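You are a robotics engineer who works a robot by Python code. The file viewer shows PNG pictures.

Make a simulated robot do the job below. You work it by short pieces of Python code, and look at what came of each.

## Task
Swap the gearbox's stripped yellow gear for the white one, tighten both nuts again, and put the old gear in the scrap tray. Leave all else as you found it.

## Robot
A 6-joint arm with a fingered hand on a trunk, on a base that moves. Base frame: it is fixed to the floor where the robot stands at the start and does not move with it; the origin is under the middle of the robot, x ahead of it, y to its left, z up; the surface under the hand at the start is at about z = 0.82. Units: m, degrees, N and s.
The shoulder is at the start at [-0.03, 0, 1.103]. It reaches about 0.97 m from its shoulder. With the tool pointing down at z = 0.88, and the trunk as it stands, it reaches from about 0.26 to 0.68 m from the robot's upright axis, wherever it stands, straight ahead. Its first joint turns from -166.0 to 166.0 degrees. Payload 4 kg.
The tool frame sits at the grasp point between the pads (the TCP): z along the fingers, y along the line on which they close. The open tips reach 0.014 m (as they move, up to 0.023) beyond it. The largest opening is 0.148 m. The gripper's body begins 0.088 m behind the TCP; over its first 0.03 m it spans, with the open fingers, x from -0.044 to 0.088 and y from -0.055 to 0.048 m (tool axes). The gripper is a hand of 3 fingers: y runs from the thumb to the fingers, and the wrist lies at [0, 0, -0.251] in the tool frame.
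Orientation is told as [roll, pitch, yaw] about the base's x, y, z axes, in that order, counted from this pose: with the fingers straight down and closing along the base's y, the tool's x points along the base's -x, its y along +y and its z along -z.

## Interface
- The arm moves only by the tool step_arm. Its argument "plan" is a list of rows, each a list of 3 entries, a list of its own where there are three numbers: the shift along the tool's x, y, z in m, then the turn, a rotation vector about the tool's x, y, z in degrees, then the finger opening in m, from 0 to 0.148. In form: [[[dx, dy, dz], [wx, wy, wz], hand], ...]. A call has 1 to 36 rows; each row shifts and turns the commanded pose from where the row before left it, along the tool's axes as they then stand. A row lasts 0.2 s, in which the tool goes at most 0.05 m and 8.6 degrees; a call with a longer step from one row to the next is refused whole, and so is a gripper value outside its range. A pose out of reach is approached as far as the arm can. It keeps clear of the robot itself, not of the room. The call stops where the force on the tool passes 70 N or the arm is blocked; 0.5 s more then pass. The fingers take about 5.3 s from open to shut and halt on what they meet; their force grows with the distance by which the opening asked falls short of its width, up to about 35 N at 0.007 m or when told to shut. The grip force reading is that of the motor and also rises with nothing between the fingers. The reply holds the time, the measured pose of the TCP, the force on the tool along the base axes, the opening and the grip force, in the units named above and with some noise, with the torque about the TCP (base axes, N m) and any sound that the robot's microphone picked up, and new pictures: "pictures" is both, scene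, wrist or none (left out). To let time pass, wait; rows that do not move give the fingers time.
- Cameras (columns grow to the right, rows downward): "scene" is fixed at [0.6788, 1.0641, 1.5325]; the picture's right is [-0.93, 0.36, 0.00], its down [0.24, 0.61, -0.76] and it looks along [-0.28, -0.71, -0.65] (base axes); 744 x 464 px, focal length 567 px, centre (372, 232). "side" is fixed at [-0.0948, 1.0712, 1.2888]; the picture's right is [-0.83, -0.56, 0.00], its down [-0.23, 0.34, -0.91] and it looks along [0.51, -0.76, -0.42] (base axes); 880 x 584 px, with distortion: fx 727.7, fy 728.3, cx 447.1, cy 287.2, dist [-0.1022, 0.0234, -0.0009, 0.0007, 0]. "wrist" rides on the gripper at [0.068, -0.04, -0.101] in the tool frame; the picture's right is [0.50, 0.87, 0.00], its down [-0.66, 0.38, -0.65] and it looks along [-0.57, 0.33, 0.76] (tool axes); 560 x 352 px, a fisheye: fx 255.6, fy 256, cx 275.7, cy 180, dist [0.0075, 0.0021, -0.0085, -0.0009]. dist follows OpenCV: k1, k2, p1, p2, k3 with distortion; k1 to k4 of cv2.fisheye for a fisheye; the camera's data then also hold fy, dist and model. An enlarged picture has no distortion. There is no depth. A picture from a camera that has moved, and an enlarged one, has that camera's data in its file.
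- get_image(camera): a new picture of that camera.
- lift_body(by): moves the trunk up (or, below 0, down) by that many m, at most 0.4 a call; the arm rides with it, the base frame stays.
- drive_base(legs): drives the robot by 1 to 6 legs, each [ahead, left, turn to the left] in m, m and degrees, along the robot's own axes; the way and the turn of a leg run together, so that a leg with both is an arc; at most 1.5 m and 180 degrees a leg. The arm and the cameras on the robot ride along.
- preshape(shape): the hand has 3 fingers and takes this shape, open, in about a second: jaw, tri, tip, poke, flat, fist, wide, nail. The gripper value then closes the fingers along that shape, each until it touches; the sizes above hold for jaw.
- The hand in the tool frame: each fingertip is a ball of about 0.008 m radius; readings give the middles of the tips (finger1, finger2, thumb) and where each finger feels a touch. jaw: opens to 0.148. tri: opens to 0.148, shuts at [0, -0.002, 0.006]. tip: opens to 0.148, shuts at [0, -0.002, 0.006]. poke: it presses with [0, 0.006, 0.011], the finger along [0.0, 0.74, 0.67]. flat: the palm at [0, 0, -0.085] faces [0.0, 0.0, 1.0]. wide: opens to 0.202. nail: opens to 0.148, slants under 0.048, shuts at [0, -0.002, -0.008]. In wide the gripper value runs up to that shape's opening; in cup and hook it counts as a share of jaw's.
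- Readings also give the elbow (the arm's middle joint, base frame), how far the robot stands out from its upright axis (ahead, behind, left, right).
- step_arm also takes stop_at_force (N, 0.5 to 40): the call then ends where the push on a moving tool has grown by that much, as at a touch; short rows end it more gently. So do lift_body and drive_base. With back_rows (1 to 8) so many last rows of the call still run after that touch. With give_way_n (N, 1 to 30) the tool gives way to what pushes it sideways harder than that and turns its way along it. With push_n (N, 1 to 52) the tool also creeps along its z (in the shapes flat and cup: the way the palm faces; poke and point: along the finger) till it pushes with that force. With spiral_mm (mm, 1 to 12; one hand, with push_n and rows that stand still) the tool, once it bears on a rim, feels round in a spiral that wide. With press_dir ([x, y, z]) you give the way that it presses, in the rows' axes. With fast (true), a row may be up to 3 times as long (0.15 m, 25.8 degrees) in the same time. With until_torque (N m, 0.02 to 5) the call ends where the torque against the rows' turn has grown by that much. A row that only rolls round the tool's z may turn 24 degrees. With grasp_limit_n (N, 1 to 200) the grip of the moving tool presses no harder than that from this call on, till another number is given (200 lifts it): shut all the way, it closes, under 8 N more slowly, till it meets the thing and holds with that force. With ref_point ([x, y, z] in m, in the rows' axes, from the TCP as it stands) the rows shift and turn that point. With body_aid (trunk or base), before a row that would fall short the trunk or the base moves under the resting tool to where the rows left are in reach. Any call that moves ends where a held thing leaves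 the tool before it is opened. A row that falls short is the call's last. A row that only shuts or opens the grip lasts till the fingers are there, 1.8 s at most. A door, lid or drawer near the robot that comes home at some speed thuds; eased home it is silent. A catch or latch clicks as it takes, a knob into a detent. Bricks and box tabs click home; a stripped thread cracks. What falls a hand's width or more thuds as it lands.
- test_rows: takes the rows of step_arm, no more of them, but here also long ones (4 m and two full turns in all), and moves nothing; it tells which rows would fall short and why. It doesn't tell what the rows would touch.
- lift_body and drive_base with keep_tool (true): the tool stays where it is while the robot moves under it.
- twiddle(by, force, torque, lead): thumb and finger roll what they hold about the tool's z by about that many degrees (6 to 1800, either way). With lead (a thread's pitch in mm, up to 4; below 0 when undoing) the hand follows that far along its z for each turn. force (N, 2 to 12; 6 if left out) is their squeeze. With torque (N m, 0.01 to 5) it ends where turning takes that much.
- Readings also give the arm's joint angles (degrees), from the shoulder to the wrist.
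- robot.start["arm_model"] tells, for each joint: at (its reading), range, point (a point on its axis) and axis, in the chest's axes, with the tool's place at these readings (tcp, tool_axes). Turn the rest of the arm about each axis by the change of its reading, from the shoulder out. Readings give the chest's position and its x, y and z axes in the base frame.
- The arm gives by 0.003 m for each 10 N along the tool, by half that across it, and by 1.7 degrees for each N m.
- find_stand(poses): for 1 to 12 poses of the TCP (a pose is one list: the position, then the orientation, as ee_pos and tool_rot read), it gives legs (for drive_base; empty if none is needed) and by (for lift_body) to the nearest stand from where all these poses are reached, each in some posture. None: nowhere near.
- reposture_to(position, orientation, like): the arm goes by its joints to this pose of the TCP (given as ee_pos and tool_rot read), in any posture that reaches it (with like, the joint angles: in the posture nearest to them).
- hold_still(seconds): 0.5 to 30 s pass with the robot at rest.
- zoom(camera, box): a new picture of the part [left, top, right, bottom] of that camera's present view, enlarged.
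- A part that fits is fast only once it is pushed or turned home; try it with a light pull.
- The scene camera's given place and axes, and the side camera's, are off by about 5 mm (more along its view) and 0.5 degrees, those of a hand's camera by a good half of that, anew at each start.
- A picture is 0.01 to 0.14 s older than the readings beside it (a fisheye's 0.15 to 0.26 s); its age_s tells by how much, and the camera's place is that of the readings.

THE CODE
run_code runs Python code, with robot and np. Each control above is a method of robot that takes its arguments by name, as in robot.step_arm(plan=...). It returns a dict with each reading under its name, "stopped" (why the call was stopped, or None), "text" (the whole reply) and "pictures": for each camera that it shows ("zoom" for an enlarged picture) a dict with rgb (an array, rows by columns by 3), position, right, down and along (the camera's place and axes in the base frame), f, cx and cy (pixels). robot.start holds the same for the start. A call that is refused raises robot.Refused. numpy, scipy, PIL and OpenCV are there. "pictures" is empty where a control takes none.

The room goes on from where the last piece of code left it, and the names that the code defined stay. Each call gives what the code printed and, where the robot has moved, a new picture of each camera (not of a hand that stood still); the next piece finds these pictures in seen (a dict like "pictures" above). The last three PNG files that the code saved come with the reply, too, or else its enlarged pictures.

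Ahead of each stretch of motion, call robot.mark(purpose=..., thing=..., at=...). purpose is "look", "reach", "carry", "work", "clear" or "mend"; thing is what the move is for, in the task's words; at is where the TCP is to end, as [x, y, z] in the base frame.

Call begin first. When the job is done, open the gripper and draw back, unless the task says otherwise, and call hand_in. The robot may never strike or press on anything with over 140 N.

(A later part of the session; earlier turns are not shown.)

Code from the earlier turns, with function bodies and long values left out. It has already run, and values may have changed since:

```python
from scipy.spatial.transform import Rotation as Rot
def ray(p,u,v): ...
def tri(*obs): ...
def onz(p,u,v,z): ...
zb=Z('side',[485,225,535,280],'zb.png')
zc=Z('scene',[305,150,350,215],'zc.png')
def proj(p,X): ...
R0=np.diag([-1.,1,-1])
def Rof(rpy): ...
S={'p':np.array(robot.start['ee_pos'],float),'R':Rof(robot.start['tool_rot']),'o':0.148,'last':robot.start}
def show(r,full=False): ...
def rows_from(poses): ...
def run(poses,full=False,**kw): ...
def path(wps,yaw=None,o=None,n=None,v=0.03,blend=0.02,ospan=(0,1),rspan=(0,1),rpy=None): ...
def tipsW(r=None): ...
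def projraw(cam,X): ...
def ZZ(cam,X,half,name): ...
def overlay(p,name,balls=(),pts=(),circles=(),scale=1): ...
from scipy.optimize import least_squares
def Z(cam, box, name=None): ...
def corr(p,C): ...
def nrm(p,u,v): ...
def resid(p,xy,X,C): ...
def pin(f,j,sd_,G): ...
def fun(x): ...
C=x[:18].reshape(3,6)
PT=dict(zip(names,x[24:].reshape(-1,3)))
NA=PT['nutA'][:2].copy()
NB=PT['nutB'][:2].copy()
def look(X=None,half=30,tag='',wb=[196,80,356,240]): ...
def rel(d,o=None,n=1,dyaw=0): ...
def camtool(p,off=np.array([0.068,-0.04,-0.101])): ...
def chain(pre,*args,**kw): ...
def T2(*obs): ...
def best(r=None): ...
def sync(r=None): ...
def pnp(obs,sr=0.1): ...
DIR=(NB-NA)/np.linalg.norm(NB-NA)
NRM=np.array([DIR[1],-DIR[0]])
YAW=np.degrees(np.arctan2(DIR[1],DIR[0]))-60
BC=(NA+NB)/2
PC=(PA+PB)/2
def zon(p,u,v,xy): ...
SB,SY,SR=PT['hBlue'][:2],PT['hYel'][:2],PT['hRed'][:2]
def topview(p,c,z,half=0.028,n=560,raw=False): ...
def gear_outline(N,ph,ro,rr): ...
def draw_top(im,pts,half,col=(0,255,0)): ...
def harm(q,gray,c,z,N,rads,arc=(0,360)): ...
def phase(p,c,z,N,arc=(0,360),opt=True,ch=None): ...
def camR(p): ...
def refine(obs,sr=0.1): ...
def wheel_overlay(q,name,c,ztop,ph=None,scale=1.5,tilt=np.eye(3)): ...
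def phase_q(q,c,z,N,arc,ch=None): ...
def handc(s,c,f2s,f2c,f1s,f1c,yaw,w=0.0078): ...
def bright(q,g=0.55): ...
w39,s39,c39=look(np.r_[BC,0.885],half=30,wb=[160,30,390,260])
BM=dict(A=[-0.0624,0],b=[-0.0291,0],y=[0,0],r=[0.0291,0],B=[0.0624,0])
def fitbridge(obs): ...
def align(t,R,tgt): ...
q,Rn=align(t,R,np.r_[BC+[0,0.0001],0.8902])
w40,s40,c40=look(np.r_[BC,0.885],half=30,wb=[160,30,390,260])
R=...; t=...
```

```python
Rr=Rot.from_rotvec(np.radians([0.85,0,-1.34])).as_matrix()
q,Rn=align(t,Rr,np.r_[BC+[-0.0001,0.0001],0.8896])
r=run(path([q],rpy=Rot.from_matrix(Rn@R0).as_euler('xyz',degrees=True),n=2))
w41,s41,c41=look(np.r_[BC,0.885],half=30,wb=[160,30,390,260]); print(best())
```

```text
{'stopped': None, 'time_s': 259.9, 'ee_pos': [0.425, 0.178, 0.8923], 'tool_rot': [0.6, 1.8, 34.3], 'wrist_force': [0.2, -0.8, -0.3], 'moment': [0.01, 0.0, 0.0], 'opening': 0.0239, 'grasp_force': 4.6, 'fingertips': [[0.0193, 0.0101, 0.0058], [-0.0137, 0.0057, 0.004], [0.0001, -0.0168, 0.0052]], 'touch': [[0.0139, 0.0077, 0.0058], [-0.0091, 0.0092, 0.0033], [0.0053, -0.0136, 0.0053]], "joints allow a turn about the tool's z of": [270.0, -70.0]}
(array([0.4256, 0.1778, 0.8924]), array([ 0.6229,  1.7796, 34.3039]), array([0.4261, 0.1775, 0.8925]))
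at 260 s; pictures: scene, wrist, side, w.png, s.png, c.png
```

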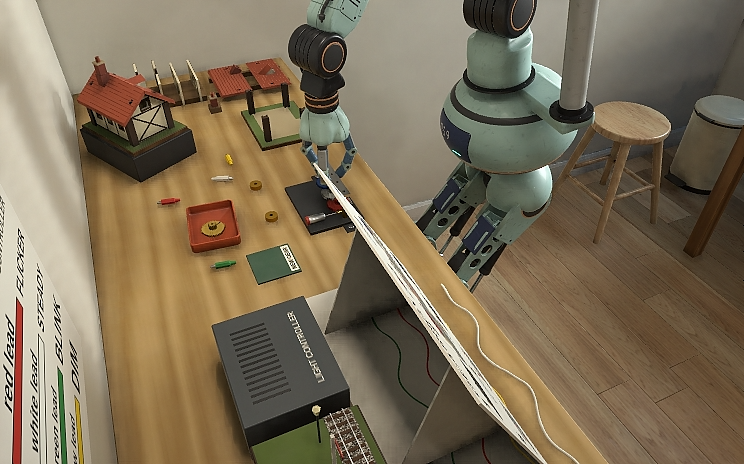

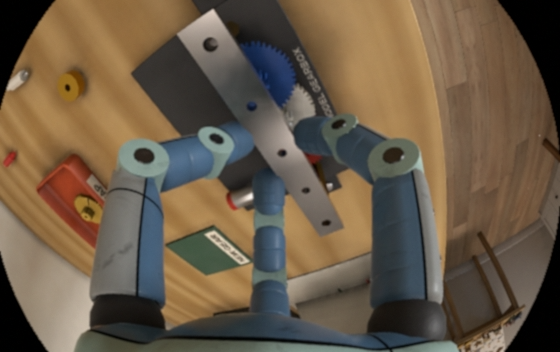

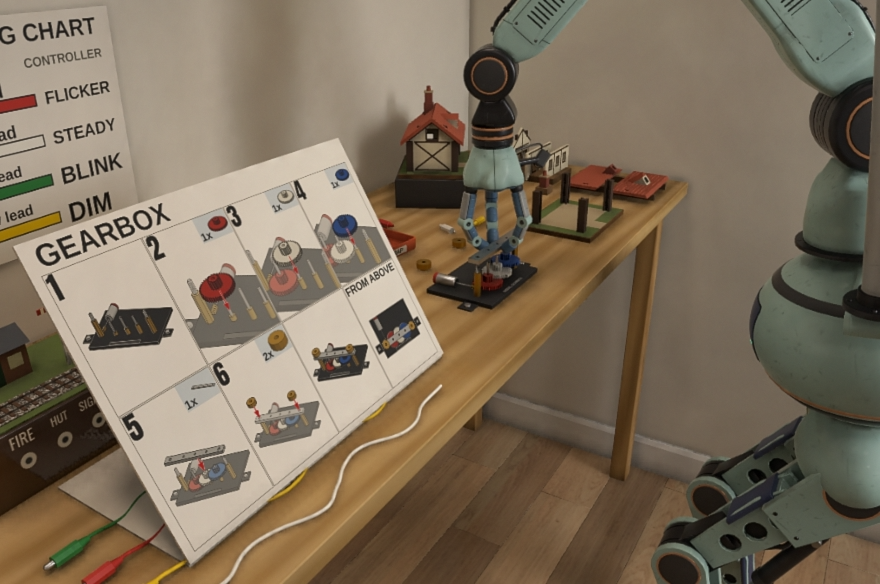

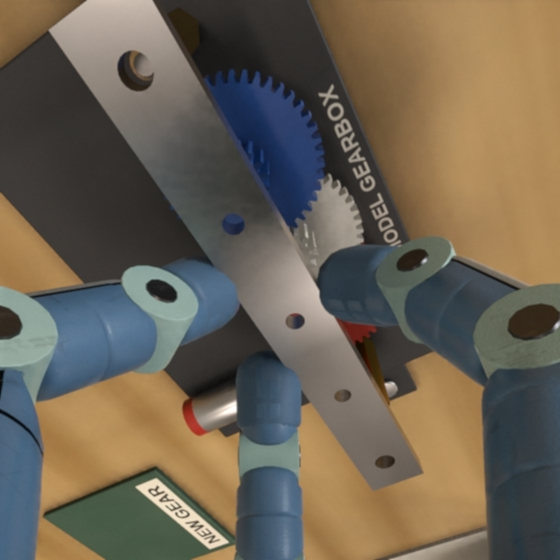

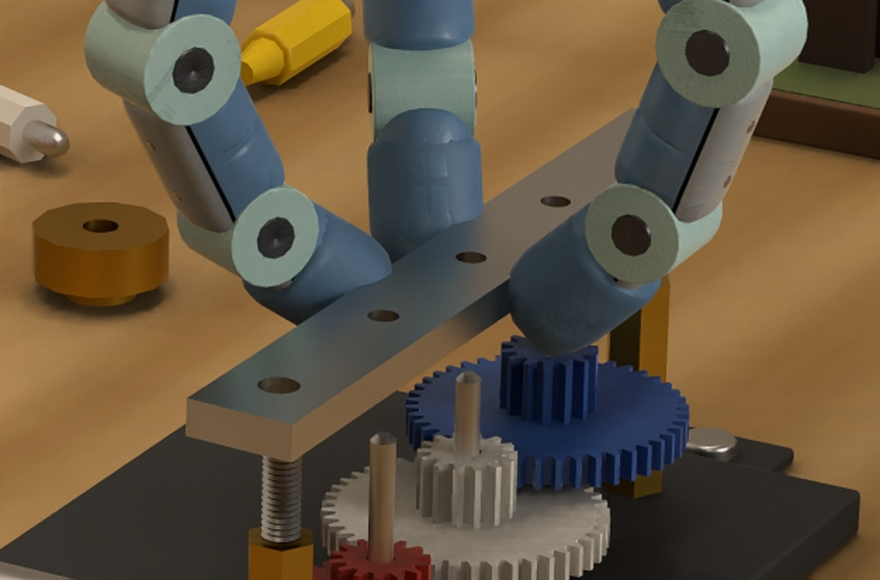

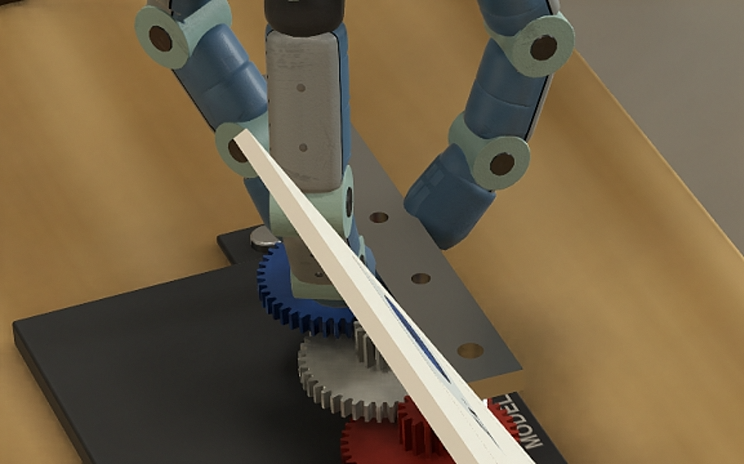

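```python
t,R=fitbridge([(s41,'b',555.5,201.5),(s41,'y',471,257.5),(s41,'r',383,316),(s41,'B',278.5,385),(s41,'+',187.5,398.5),(s41,'-',293,425),(c41,'y',379,217),(c41,'r',421,278.5),(c41,'B',470.5,350.5),(c41,'-',523,369)])
```

```text
centre off mm [0.1473 0.4234] z 0.8903 rot deg [ 0.1526 -1.4144 -0.6571] rms 0.06
A [-0.4238  0.4905  1.6061]
B [1.0147 0.3866 1.765 ]
at 260 s; pictures: none, as the robot has not moved
```

```python
Rr=Rot.from_rotvec(np.radians([0.1,0,-0.75])).as_matrix()
q,Rn=align(t,Rr,np.r_[BC+[-0.00015,0.0001],0.8903])
r=run([(q+[0,0,-dz],Rn,0.024) for dz in (0.0005,0.0017,0.003,0.0045,0.006)],stop_at_force=4)
w42,s42,c42=look(np.r_[BC,0.880],half=30,wb=[160,30,390,260]); print(best())
```

```text
{'stopped': "stopped in row 5: the force on the tool changed by as much as was asked; the commanded pose now lies on the row's line, as far along as the tool got", 'time_s': 261.7, 'ee_pos': [0.4255, 0.1774, 0.8902], 'tool_rot': [0.6, 1.8, 35.1], 'wrist_force': [-1.3, -0.4, -0.9], 'moment': [0.0, -0.01, -0.02], 'opening': 0.0229, 'grasp_force': 3.6, 'fingertips': [[0.0189, 0.0119, 0.0058], [-0.0154, 0.0075, 0.0052], [0.0001, -0.0168, 0.0052]], 'touch': [[0.0134, 0.0069, 0.0057], [-0.0083, 0.0099, 0.0051], [0.0067, -0.015, 0.005]], "joints allow a turn about the tool's z of": [270.0, -70.0], 'stopped in row 5': "the force on the tool changed by as much as was asked; the commanded pose now lies on the row's line, as far along as the tool got"}
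(array([0.4255, 0.1773, 0.8894]), array([ 0.6494,  1.7869, 35.1308]), array([0.4255, 0.1772, 0.8885]))
at 262 s; pictures: scene, wrist, side, w.png, s.png, c.png
```

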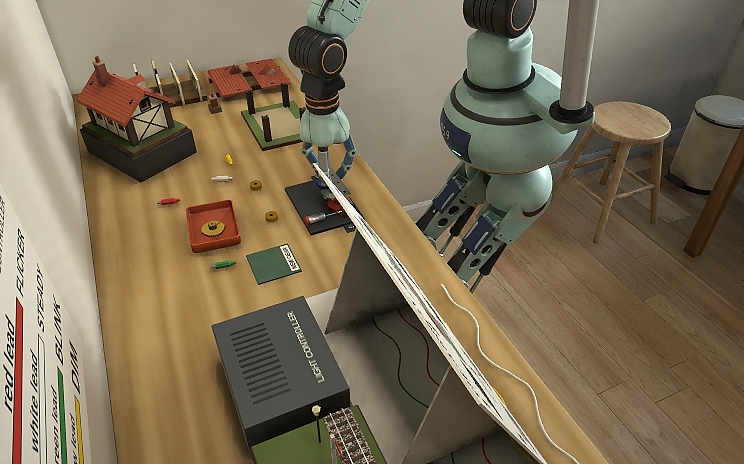

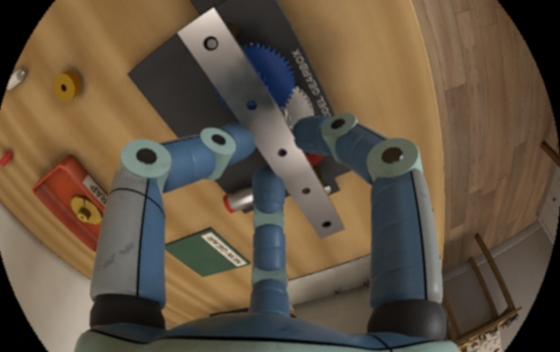

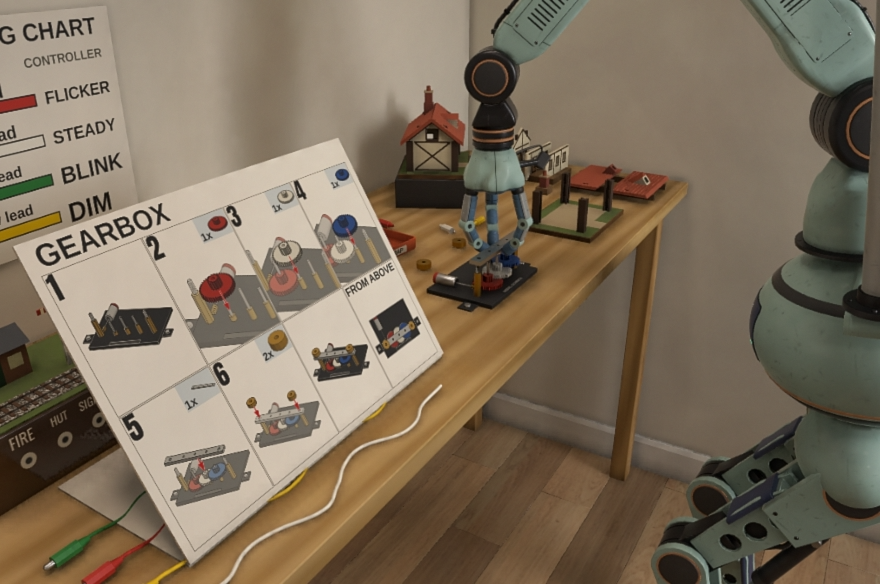

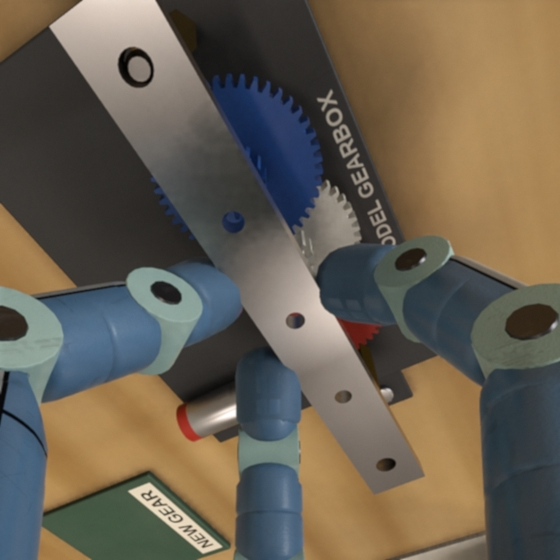

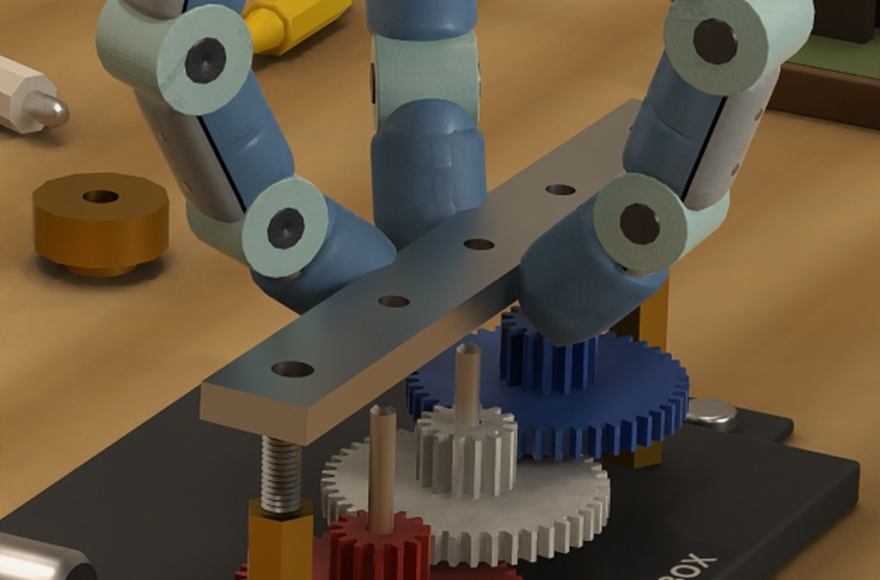

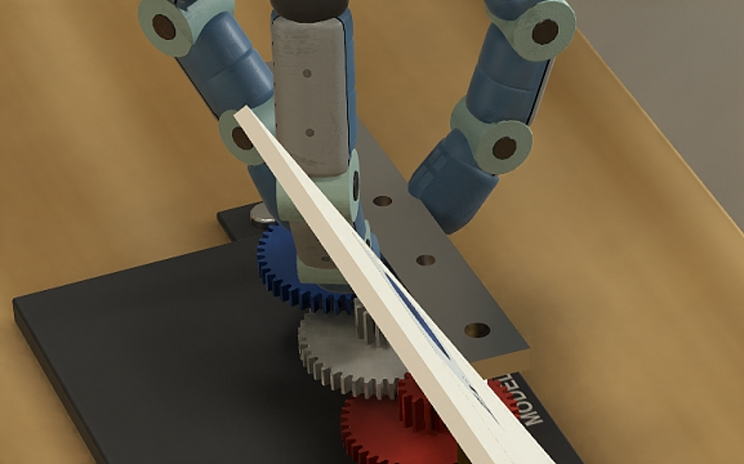

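```python
t,R=fitbridge([(s42,'b',560.5,189.5),(s42,'y',479,244.5),(s42,'r',393.5,301.5),(s42,'B',293,369),(s42,'+',202,383),(s42,'-',307.5,409),(c42,'y',382.5,201),(c42,'r',425.5,260.5),(c42,'B',477,330),(c42,'-',530,348)])
```

```text
centre off mm [-0.8606 -0.4605] z 0.8874 rot deg [ 0.8713 -1.2356  0.1987] rms 0.08
A [-0.5119 -0.2567 -2.0519]
B [-0.9509 -0.4814 -0.3293]
at 262 s; pictures: none, as the robot has not moved
```

```python
q=S['p']+[0.0007,0.0006,0]; Rn=Rot.from_euler('z',-0.15,degrees=True).as_matrix()@S['R']
r=run([(q+[0,0,-dz],Rn,0.024) for dz in (0.0,0.0005,0.0015,0.003,0.0045)],stop_at_force=4)
w43,s43,c43=look(np.r_[BC,0.880],half=30,wb=[160,30,390,260]); print(best())
```

```text
{'stopped': None, 'time_s': 263.2, 'ee_pos': [0.425, 0.1779, 0.8831], 'tool_rot': [0.6, 1.8, 35.1], 'wrist_force': [0.2, 0.1, -0.9], 'moment': [0.04, -0.01, 0.0], 'opening': 0.025, 'grasp_force': 4.3, 'fingertips': [[0.0189, 0.0119, 0.0058], [-0.0164, 0.0081, 0.005], [0.0002, -0.0179, 0.005]], 'touch': [[0.0145, 0.0067, 0.0057], [-0.0101, 0.0121, 0.0047], [0.0056, -0.0147, 0.0045]], "joints allow a turn about the tool's z of": [270.0, -70.0]}
(array([0.4256, 0.1776, 0.884 ]), array([ 0.5985,  1.7515, 35.1258]), array([0.4263, 0.1773, 0.8848]))
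at 263 s; pictures: scene, wrist, side, w.png, s.png, c.png
```

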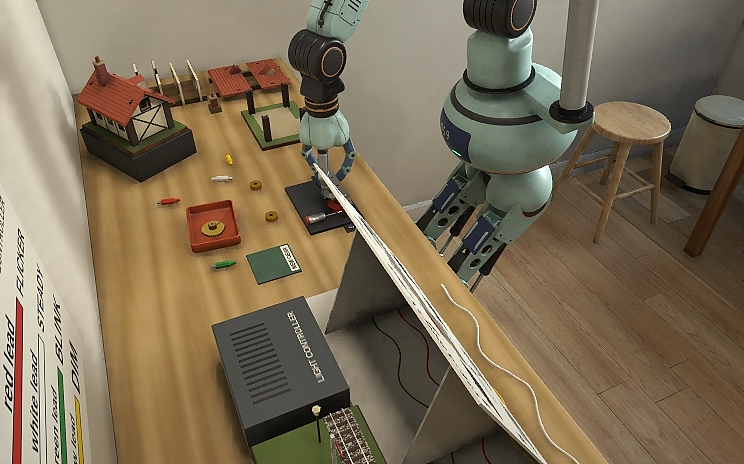

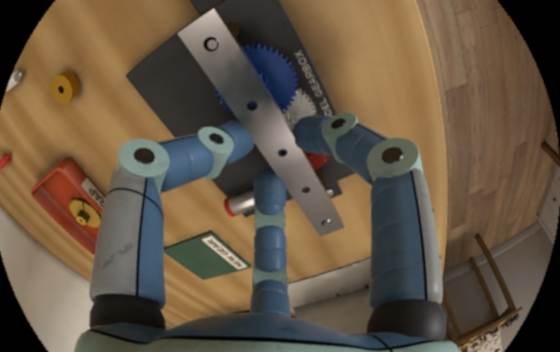

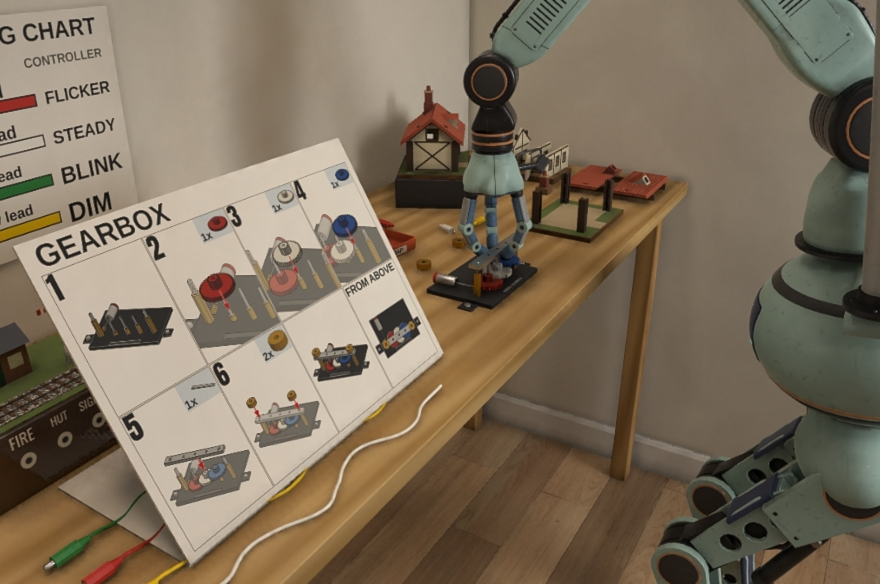

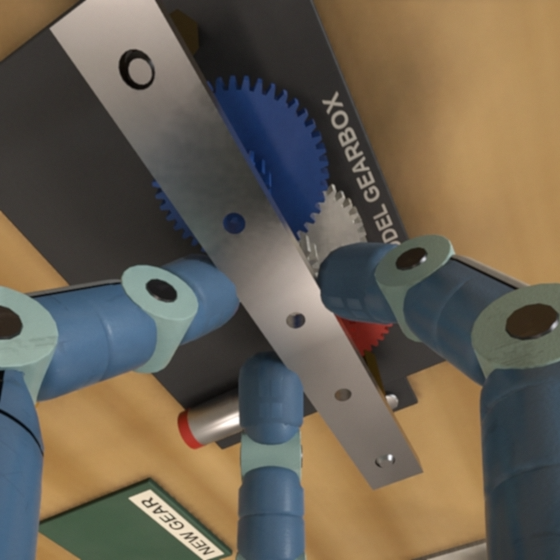

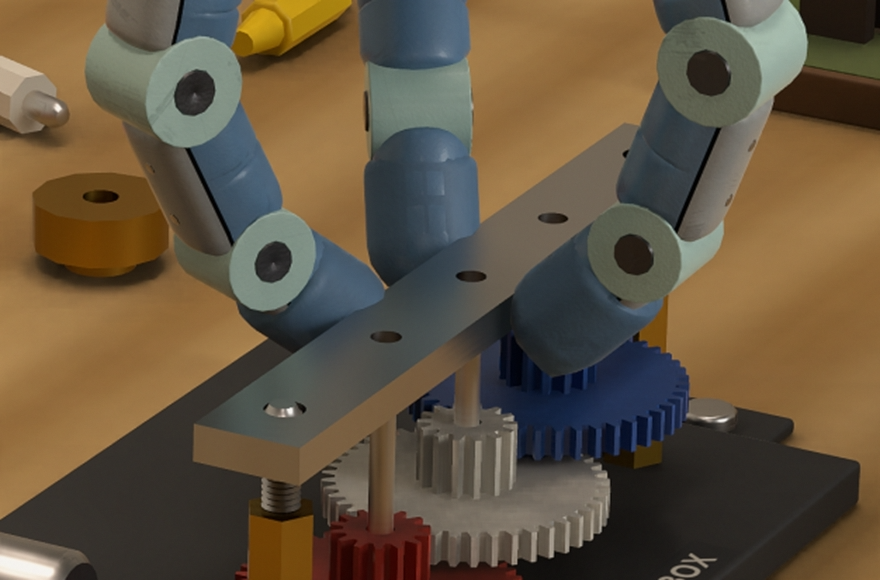

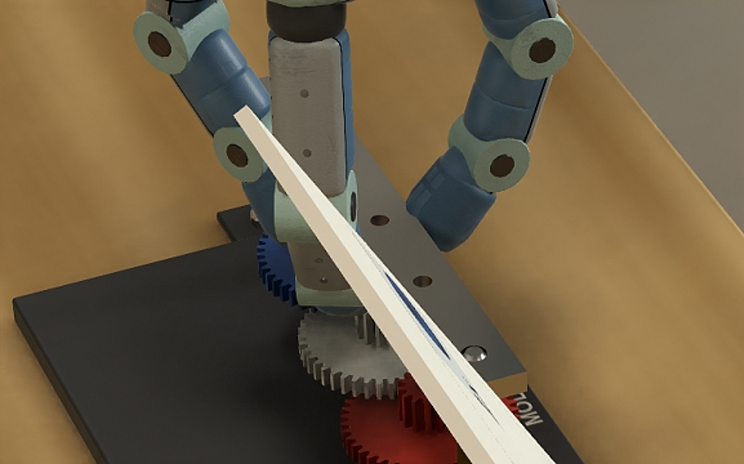

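```python
t,R=fitbridge([(s43,'b',553,218),(s43,'y',471,276),(s43,'r',386,337),(s43,'B',284.5,409),(s43,'+',194,425),(s43,'-',300,450),(c43,'y',380,220.5),(c43,'r',423,281.5),(c43,'B',474.5,354),(c43,'-',527,372)])
h=t[2]-0.8716; q=S['p']+np.r_[0.7*(BC+[0,0.0002]-t[:2]),0]
r=run([(q+[0,0,-dz],S['R'],0.024) for dz in np.linspace(0,h+0.0003,8)[1:]],stop_at_force=4)
w44,s44,c44=look(np.r_[BC,0.872],half=30,wb=[160,30,390,260]); print(best())
```

```text
centre off mm [ 0.1493 -0.0478] z 0.8819 rot deg [-0.2364 -0.7036  0.1821] rms 0.07
A [ 0.4134  0.0328 -6.3813]
B [ 0.0327 -0.1777 -6.9924]
{'stopped': None, 'time_s': 265.1, 'ee_pos': [0.4254, 0.1785, 0.8739], 'tool_rot': [0.6, 1.8, 35.1], 'wrist_force': [-0.4, -0.4, -0.5], 'moment': [-0.03, -0.02, -0.03], 'opening': 0.0257, 'grasp_force': 5.9, 'fingertips': [[0.0189, 0.0119, 0.0058], [-0.0164, 0.0081, 0.005], [0.0002, -0.0179, 0.005]], 'touch': [[0.013, 0.0074, 0.0057], [-0.0095, 0.0111, 0.0049], [0.0066, -0.0148, 0.0047]], "joints allow a turn about the tool's z of": [270.0, -70.0]}
(array([0.4259, 0.1781, 0.8733]), array([ 0.5811,  1.7387, 35.0943]), array([0.4263, 0.1777, 0.8726]))
at 265 s; pictures: scene, wrist, side, w.png, s.png, c.png
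```

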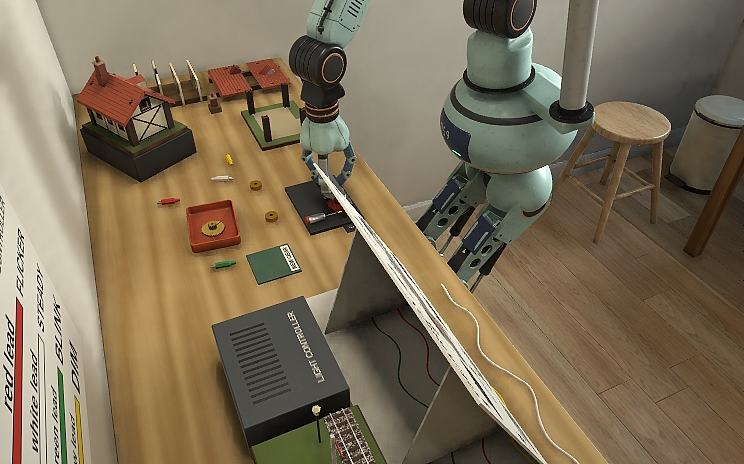

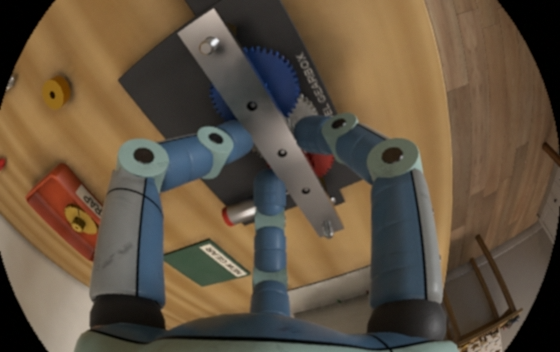

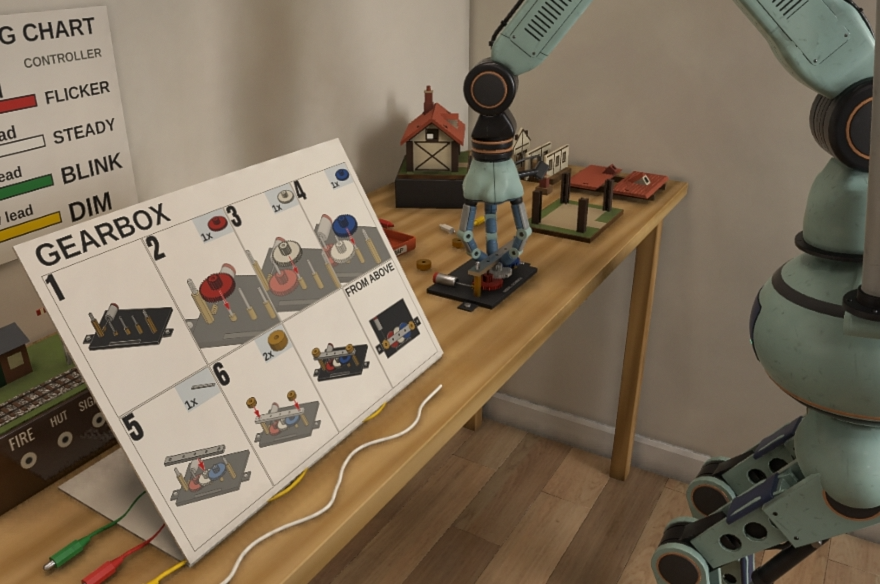

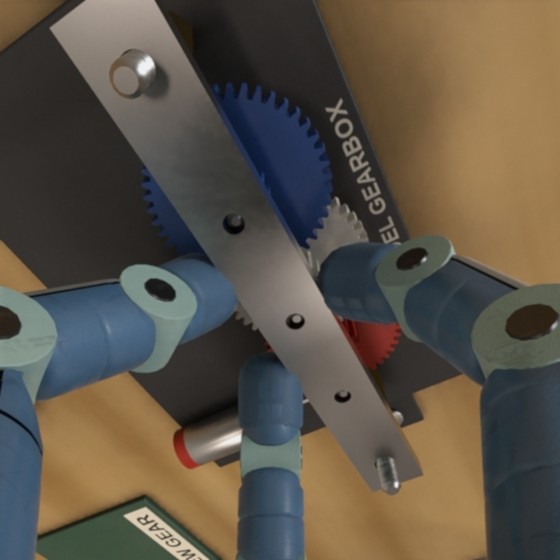

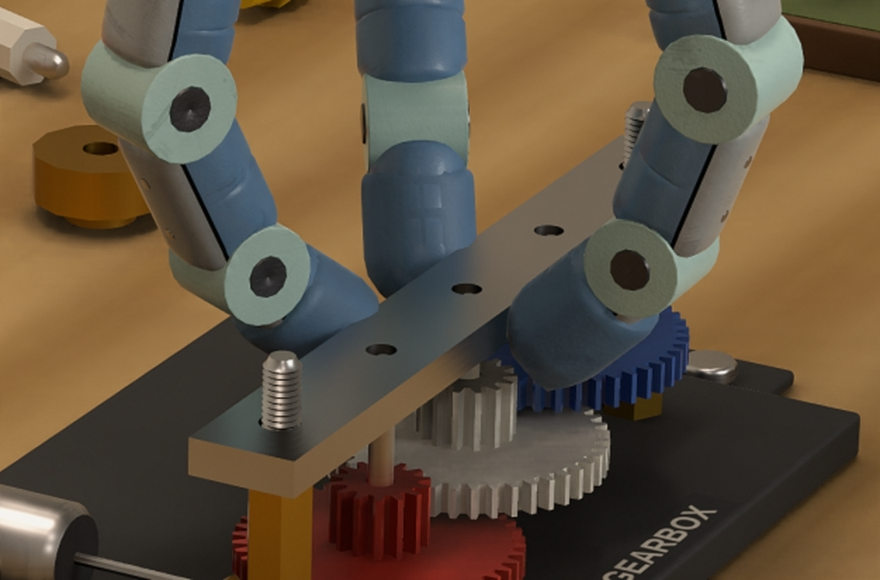

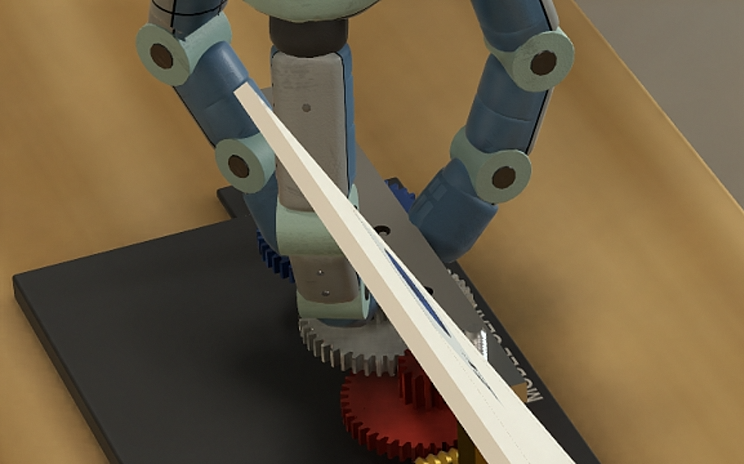

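```python
print(zon(s44,549,230.5,SB),zon(s44,467,289,SY),zon(s44,381.5,349.5,SR))
robot.mark(purpose='clear',thing='gearbox bridge',at=list(S['p']))
r=run(rel([0,0,0],o=0.044))
sN=ZZ('side',[*PC,0.832],24,'s.png'); cN=ZZ('scene',[*PC,0.832],28,'c.png')
```

```text
(np.float64(0.8716), 0.35) (np.float64(0.8716), 0.54) (np.float64(0.8717), 0.4)
{'stopped': None, 'time_s': 266.2, 'ee_pos': [0.4254, 0.1785, 0.8738], 'tool_rot': [0.6, 1.8, 35.1], 'wrist_force': [0.0, -0.4, -0.1], 'mean force': [0.02, -0.09, -0.14], 'moment': [0.01, -0.03, 0.02], 'opening': 0.0444, 'grasp_force': 0.1, 'fingertips': [[0.0262, 0.0152, 0.0057], [-0.0261, 0.0151, 0.0059], [-0.0003, -0.03, 0.0058]], "joints allow a turn about the tool's z of": [270.0, -70.0]}
at 266 s; pictures: scene, wrist, side, s.png, c.png
```

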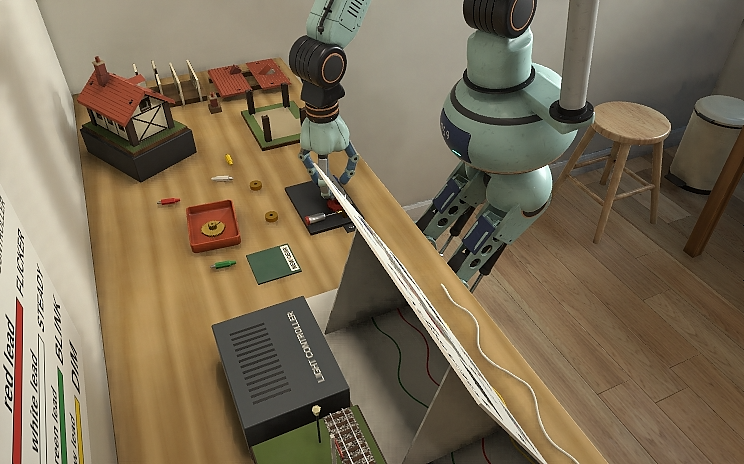

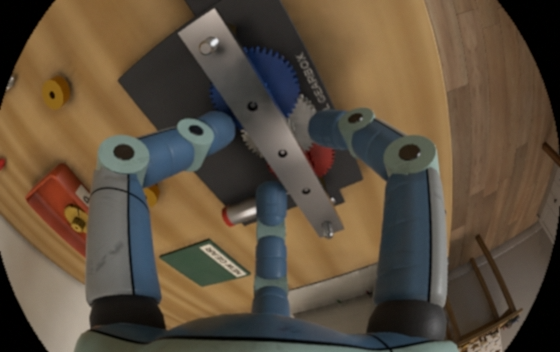

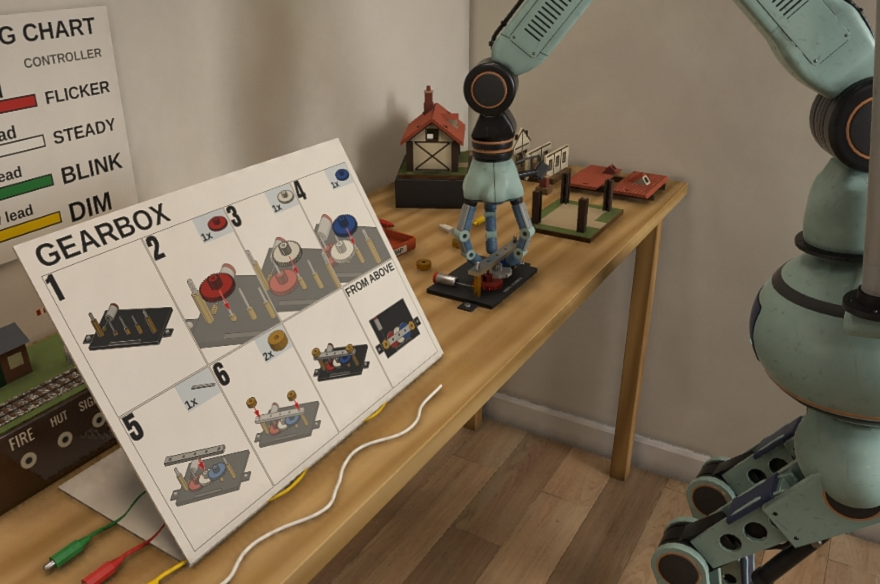

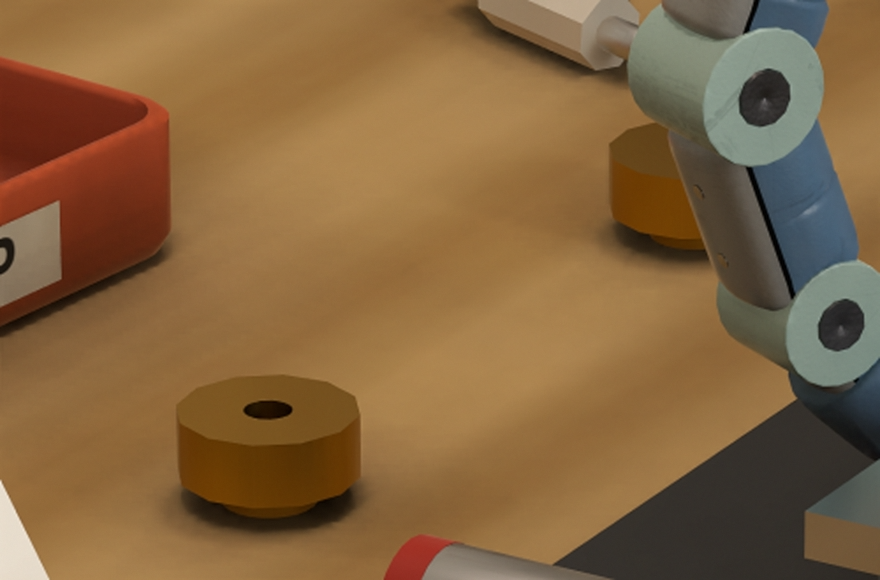

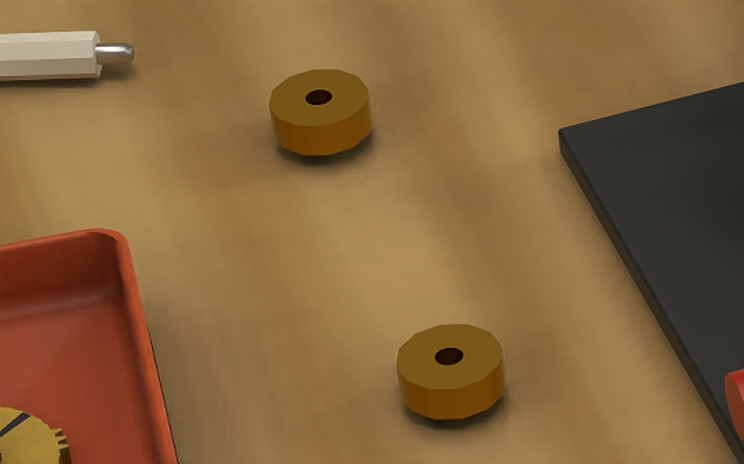

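```python
PA3=onz(corr(cN,C),318.5,97,0.8332); PB3=T2((sN,268,409.5),(cN,449,356))[0]; print(PA3,PB3)
sync(); p0=S['p'].copy()
robot.mark(purpose='reach',thing='first nut',at=[*PA3[:2],0.8356])
r=run(path([[*p0[:2],0.925],[*PA3[:2],0.91],[*PA3[:2],0.853]],yaw=YAW,o=0.036,n=13,blend=0.03,ospan=(0.35,1),rspan=(0.3,1)))
w45,s45,c45=look(half=30); print(best(),PA3)
```

```text
[0.5562 0.0738 0.8332] [0.55   0.188  0.8332]
{'stopped': None, 'time_s': 269.1, 'ee_pos': [0.5556, 0.0712, 0.8528], 'tool_rot': [-0.1, 0.2, 33.3], 'wrist_force': [-0.4, 0.2, 0.1], 'moment': [-0.01, -0.02, 0.01], 'opening': 0.0359, 'grasp_force': 0.1, 'fingertips': [[0.0223, 0.0135, 0.006], [-0.0223, 0.0131, 0.0056], [0.0002, -0.0261, 0.0055]], "joints allow a turn about the tool's z of": [280.0, -50.0]}
(array([0.556, 0.071, 0.853]), array([-0.1366,  0.1467, 33.3035]), array([0.5564, 0.0707, 0.8533])) [0.5562 0.0738 0.8332]
at 269 s; pictures: scene, wrist, side, w.png, s.png, c.png
```

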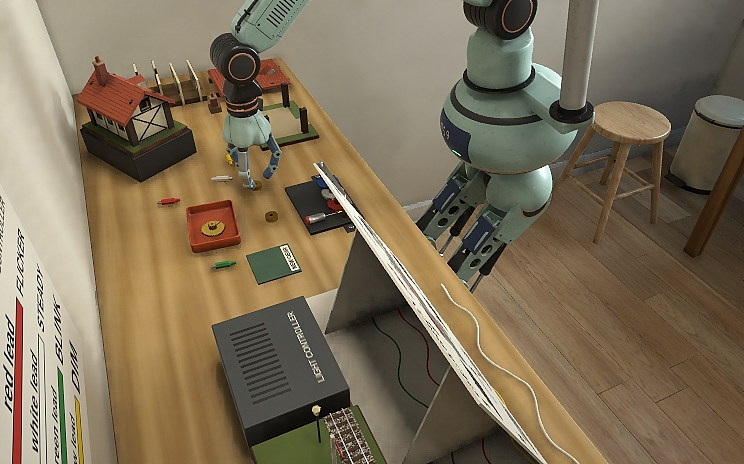

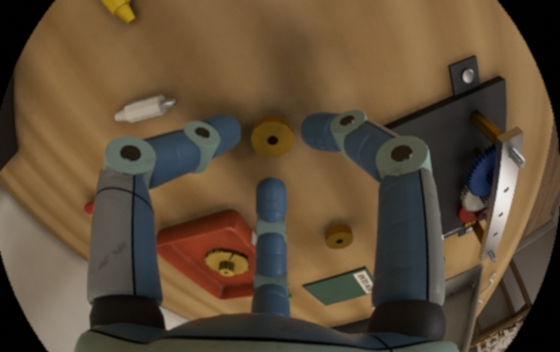

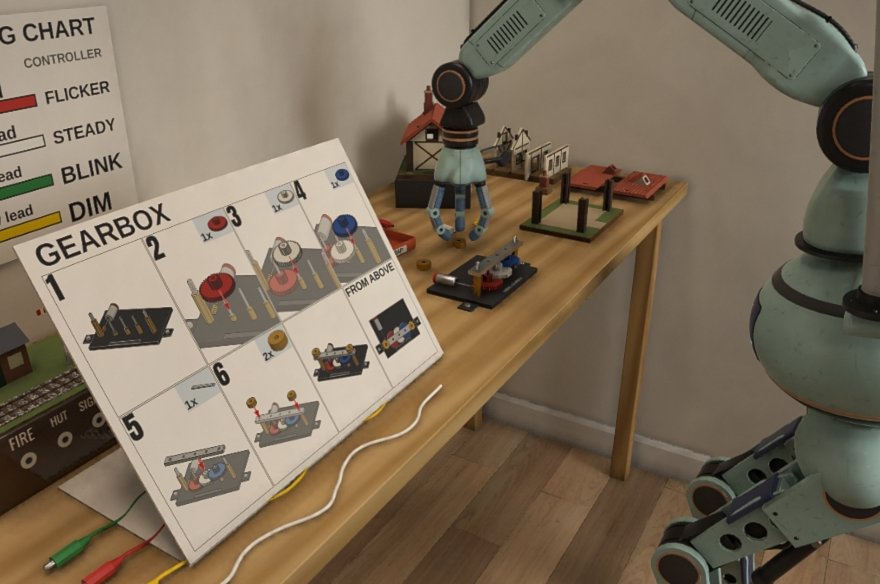

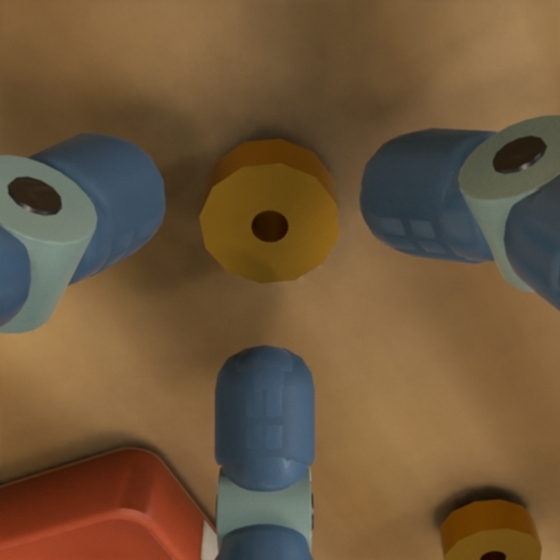

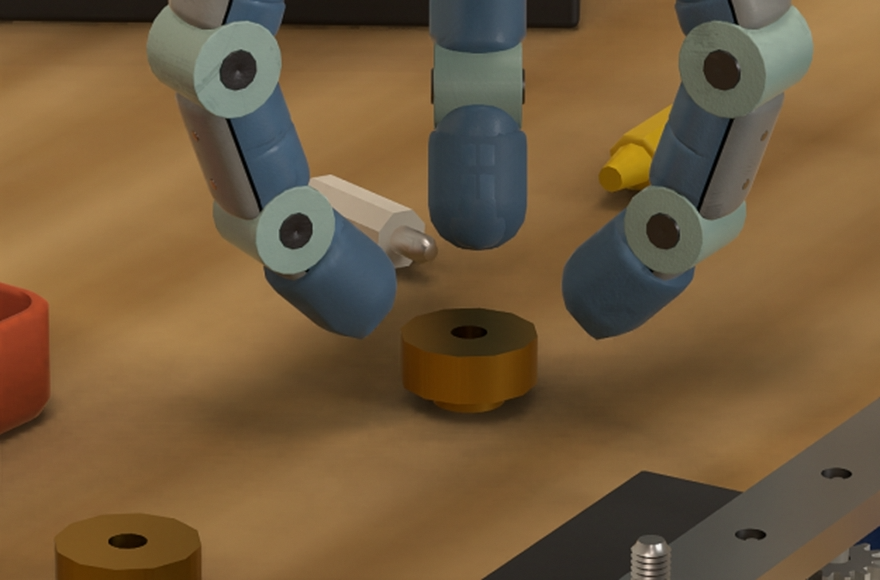

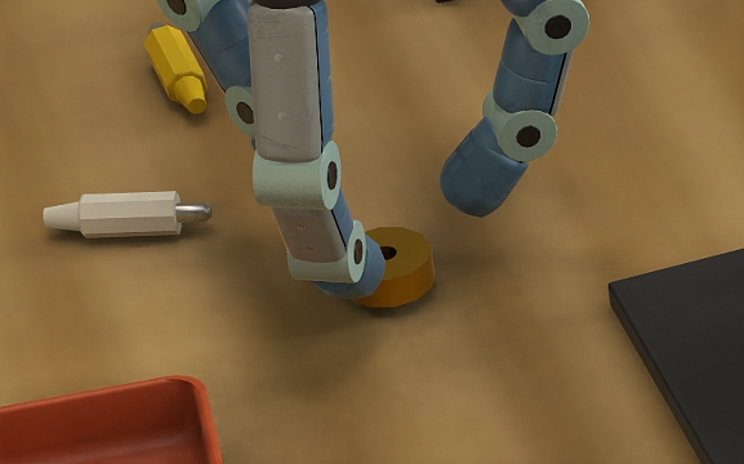

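```python
q=S['p']+[0.0001,0.0028,-0.0172]
r=run([(q+[0,0,dz],S['R'],0.033) for dz in (0.013,0.007,0.002,0)])
r=run(rel([0,0,0],o=0.0),grasp_limit_n=8)
w46=Z('wrist',[196,80,356,240]); print(best())
if r.get('touch') and all(t is not None for t in r['touch']):
    robot.mark(purpose='carry',thing='first nut',at=[*NA,0.890])
    p0=S['p'].copy(); q=p0+np.r_[NA,0.8992]-PA3+[0.0008,0.0008,0]
    r=run(path([[*p0[:2],0.925],[*q[:2],0.93],q],n=13,blend=0.03))
w47,s47,c47=look(np.r_[NA,0.888],half=22); print(best())
```

```text
{'stopped': None, 'time_s': 270.2, 'ee_pos': [0.5555, 0.0766, 0.8365], 'tool_rot': [-0.2, 0.2, 33.3], 'wrist_force': [1.0, 0.3, -0.1], 'moment': [0.02, 0.01, 0.01], 'opening': 0.0316, 'grasp_force': 0.1, 'fingertips': [[0.0209, 0.0122, 0.0059], [-0.021, 0.012, 0.0061], [0.0006, -0.0246, 0.006]], "joints allow a turn about the tool's z of": [280.0, -50.0]}
{'stopped': None, 'time_s': 271.3, 'ee_pos': [0.5555, 0.0768, 0.8369], 'tool_rot': [-0.2, 0.1, 33.3], 'wrist_force': [0.3, 0.0, -0.8], 'mean force': [0.1, -0.15, 0.17], 'moment': [0.01, -0.02, -0.01], 'opening': 0.0189, 'grasp_force': 5.0, 'fingertips': [[0.0153, 0.0091, 0.0059], [-0.0147, 0.0078, 0.0056], [0.0005, -0.0179, 0.0061]], 'touch': [[0.0097, 0.0076, 0.0069], [-0.0102, 0.0059, 0.006], [-0.0008, -0.0125, 0.0061]], "joints allow a turn about the tool's z of": [280.0, -50.0]}
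(array([0.5558, 0.0763, 0.8363]), array([-0.1832,  0.143 , 33.3032]), array([0.5561, 0.0757, 0.8358]))
{'stopped': None, 'time_s': 274.1, 'ee_pos': [0.4242, 0.1153, 0.9007], 'tool_rot': [-0.1, 0.2, 33.3], 'wrist_force': [-0.1, 0.5, -0.3], 'moment': [0.0, -0.01, 0.03], 'opening': 0.0188, 'grasp_force': 5.7, 'fingertips': [[0.0153, 0.0091, 0.0059], [-0.0147, 0.0078, 0.0056], [0.0001, -0.0181, 0.0056]], 'touch': [[0.01, 0.0074, 0.006], [-0.0095, 0.0056, 0.0059], [-0.0009, -0.0133, 0.0059]], "joints allow a turn about the tool's z of": [270.0, -60.0]}
(array([0.424 , 0.1152, 0.9004]), array([-0.1398,  0.197 , 33.3395]), array([0.4239, 0.1152, 0.9001]))
at 274 s; pictures: scene, wrist, side, w.png, s.png, c.png
```

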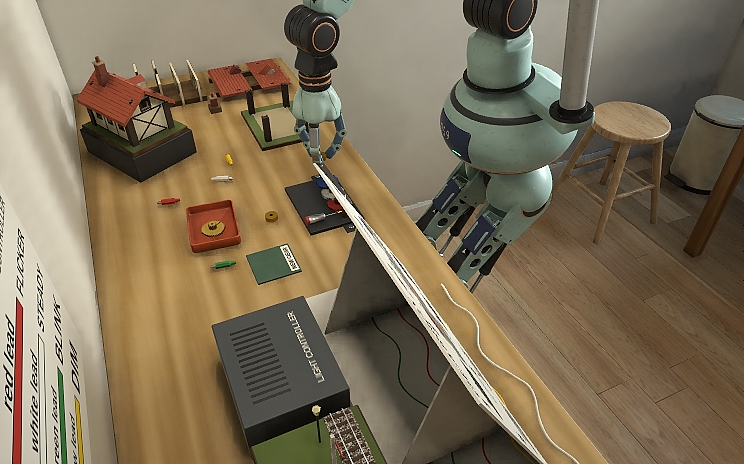

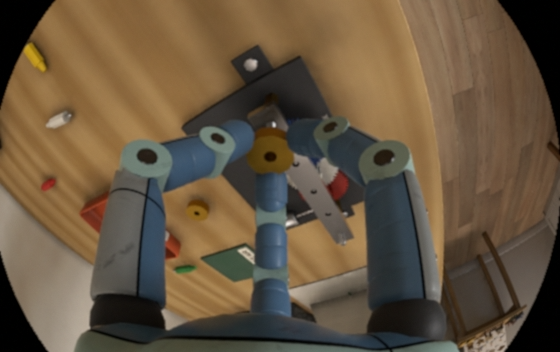

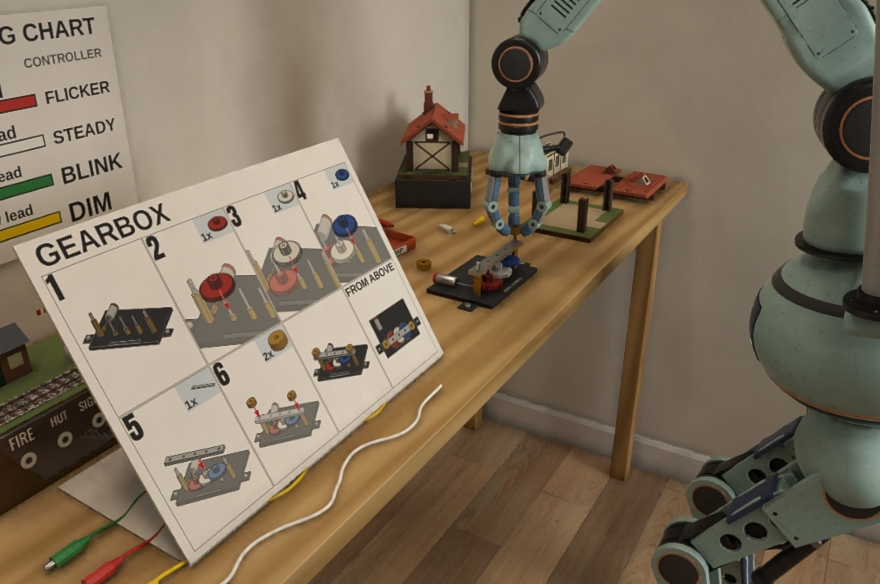

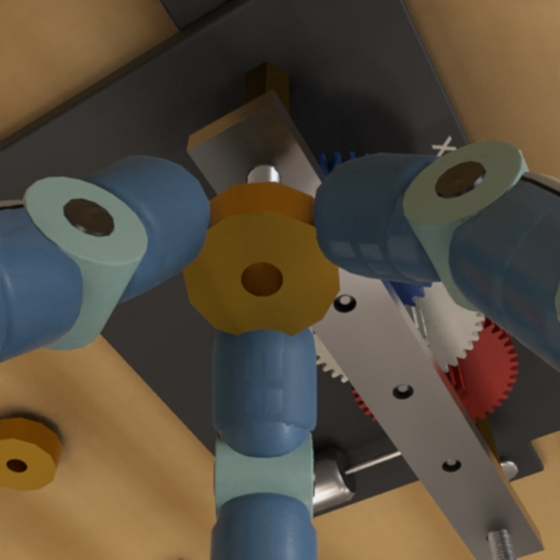

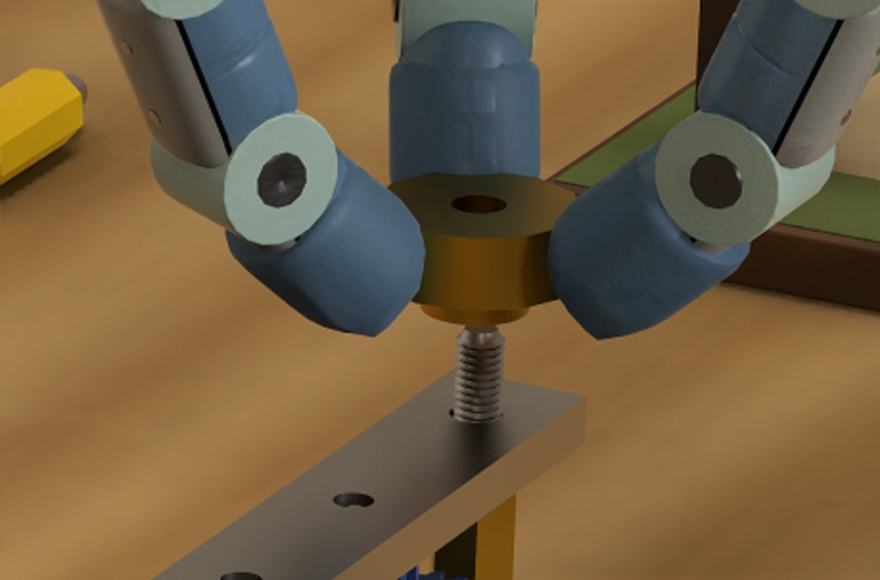

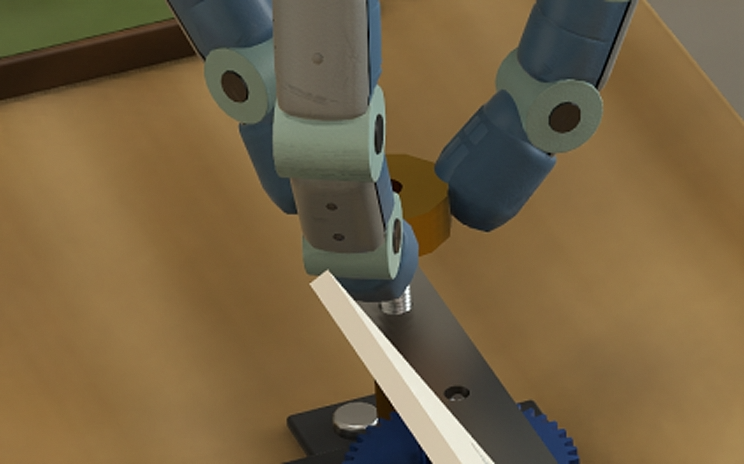

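```python
bo=np.array([0.0003,0.0002,0])
ap=refine([(w47,345,303,PT['hBlue']+bo),(w47,403,391.5,PT['hYel']+bo),(w47,451.5,465.5,PT['hRed']+bo),(w47,16.5,465.5,PB3)])
Xh,res=tri((ap(w47),262,279.5),(corr(s47,C),478,203.5)); print(Xh,res,(NA-Xh[:2])*1000)
dxy=0.5*(NA-Xh[:2])+0.5*np.array([-0.0005,-0.00054]); h=Xh[2]-0.8876
p0=S['p']+np.r_[dxy,0]
r=run([(p0+[0,0,-dz],S['R'],0.0) for dz in (0.0005,0.0017,0.003,0.005,0.007,h-0.001,h,h+0.001)],stop_at_force=3)
w48,s48,c48=look(np.r_[NA,0.884],half=22); print(best())
```

```text
pnp shift [-0.9952  1.9398  1.8308] res [-0.15 -0.01  0.1   0.01  0.07  0.13  0.03 -0.07]
[0.4232 0.1163 0.8995] [0.7, 0.7] [-0.5004 -2.5742]
{'stopped': None, 'time_s': 276.0, 'ee_pos': [0.4229, 0.1147, 0.8898], 'tool_rot': [-0.2, 0.1, 33.3], 'wrist_force': [0.5, 0.0, 1.5], 'moment': [0.02, -0.04, -0.01], 'opening': 0.0187, 'grasp_force': 5.6, 'fingertips': [[0.0147, 0.0093, 0.0055], [-0.0158, 0.0087, 0.0063], [0.0001, -0.0181, 0.0056]], 'touch': [[0.0101, 0.006, 0.0056], [-0.0102, 0.006, 0.0063], [-0.0013, -0.0118, 0.0061]], "joints allow a turn about the tool's z of": [270.0, -60.0]}
(array([0.423 , 0.1143, 0.8892]), array([-0.1803,  0.0988, 33.3035]), array([0.4232, 0.1139, 0.8886]))
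at 276 s; pictures: scene, wrist, side, w.png, s.png, c.png
```

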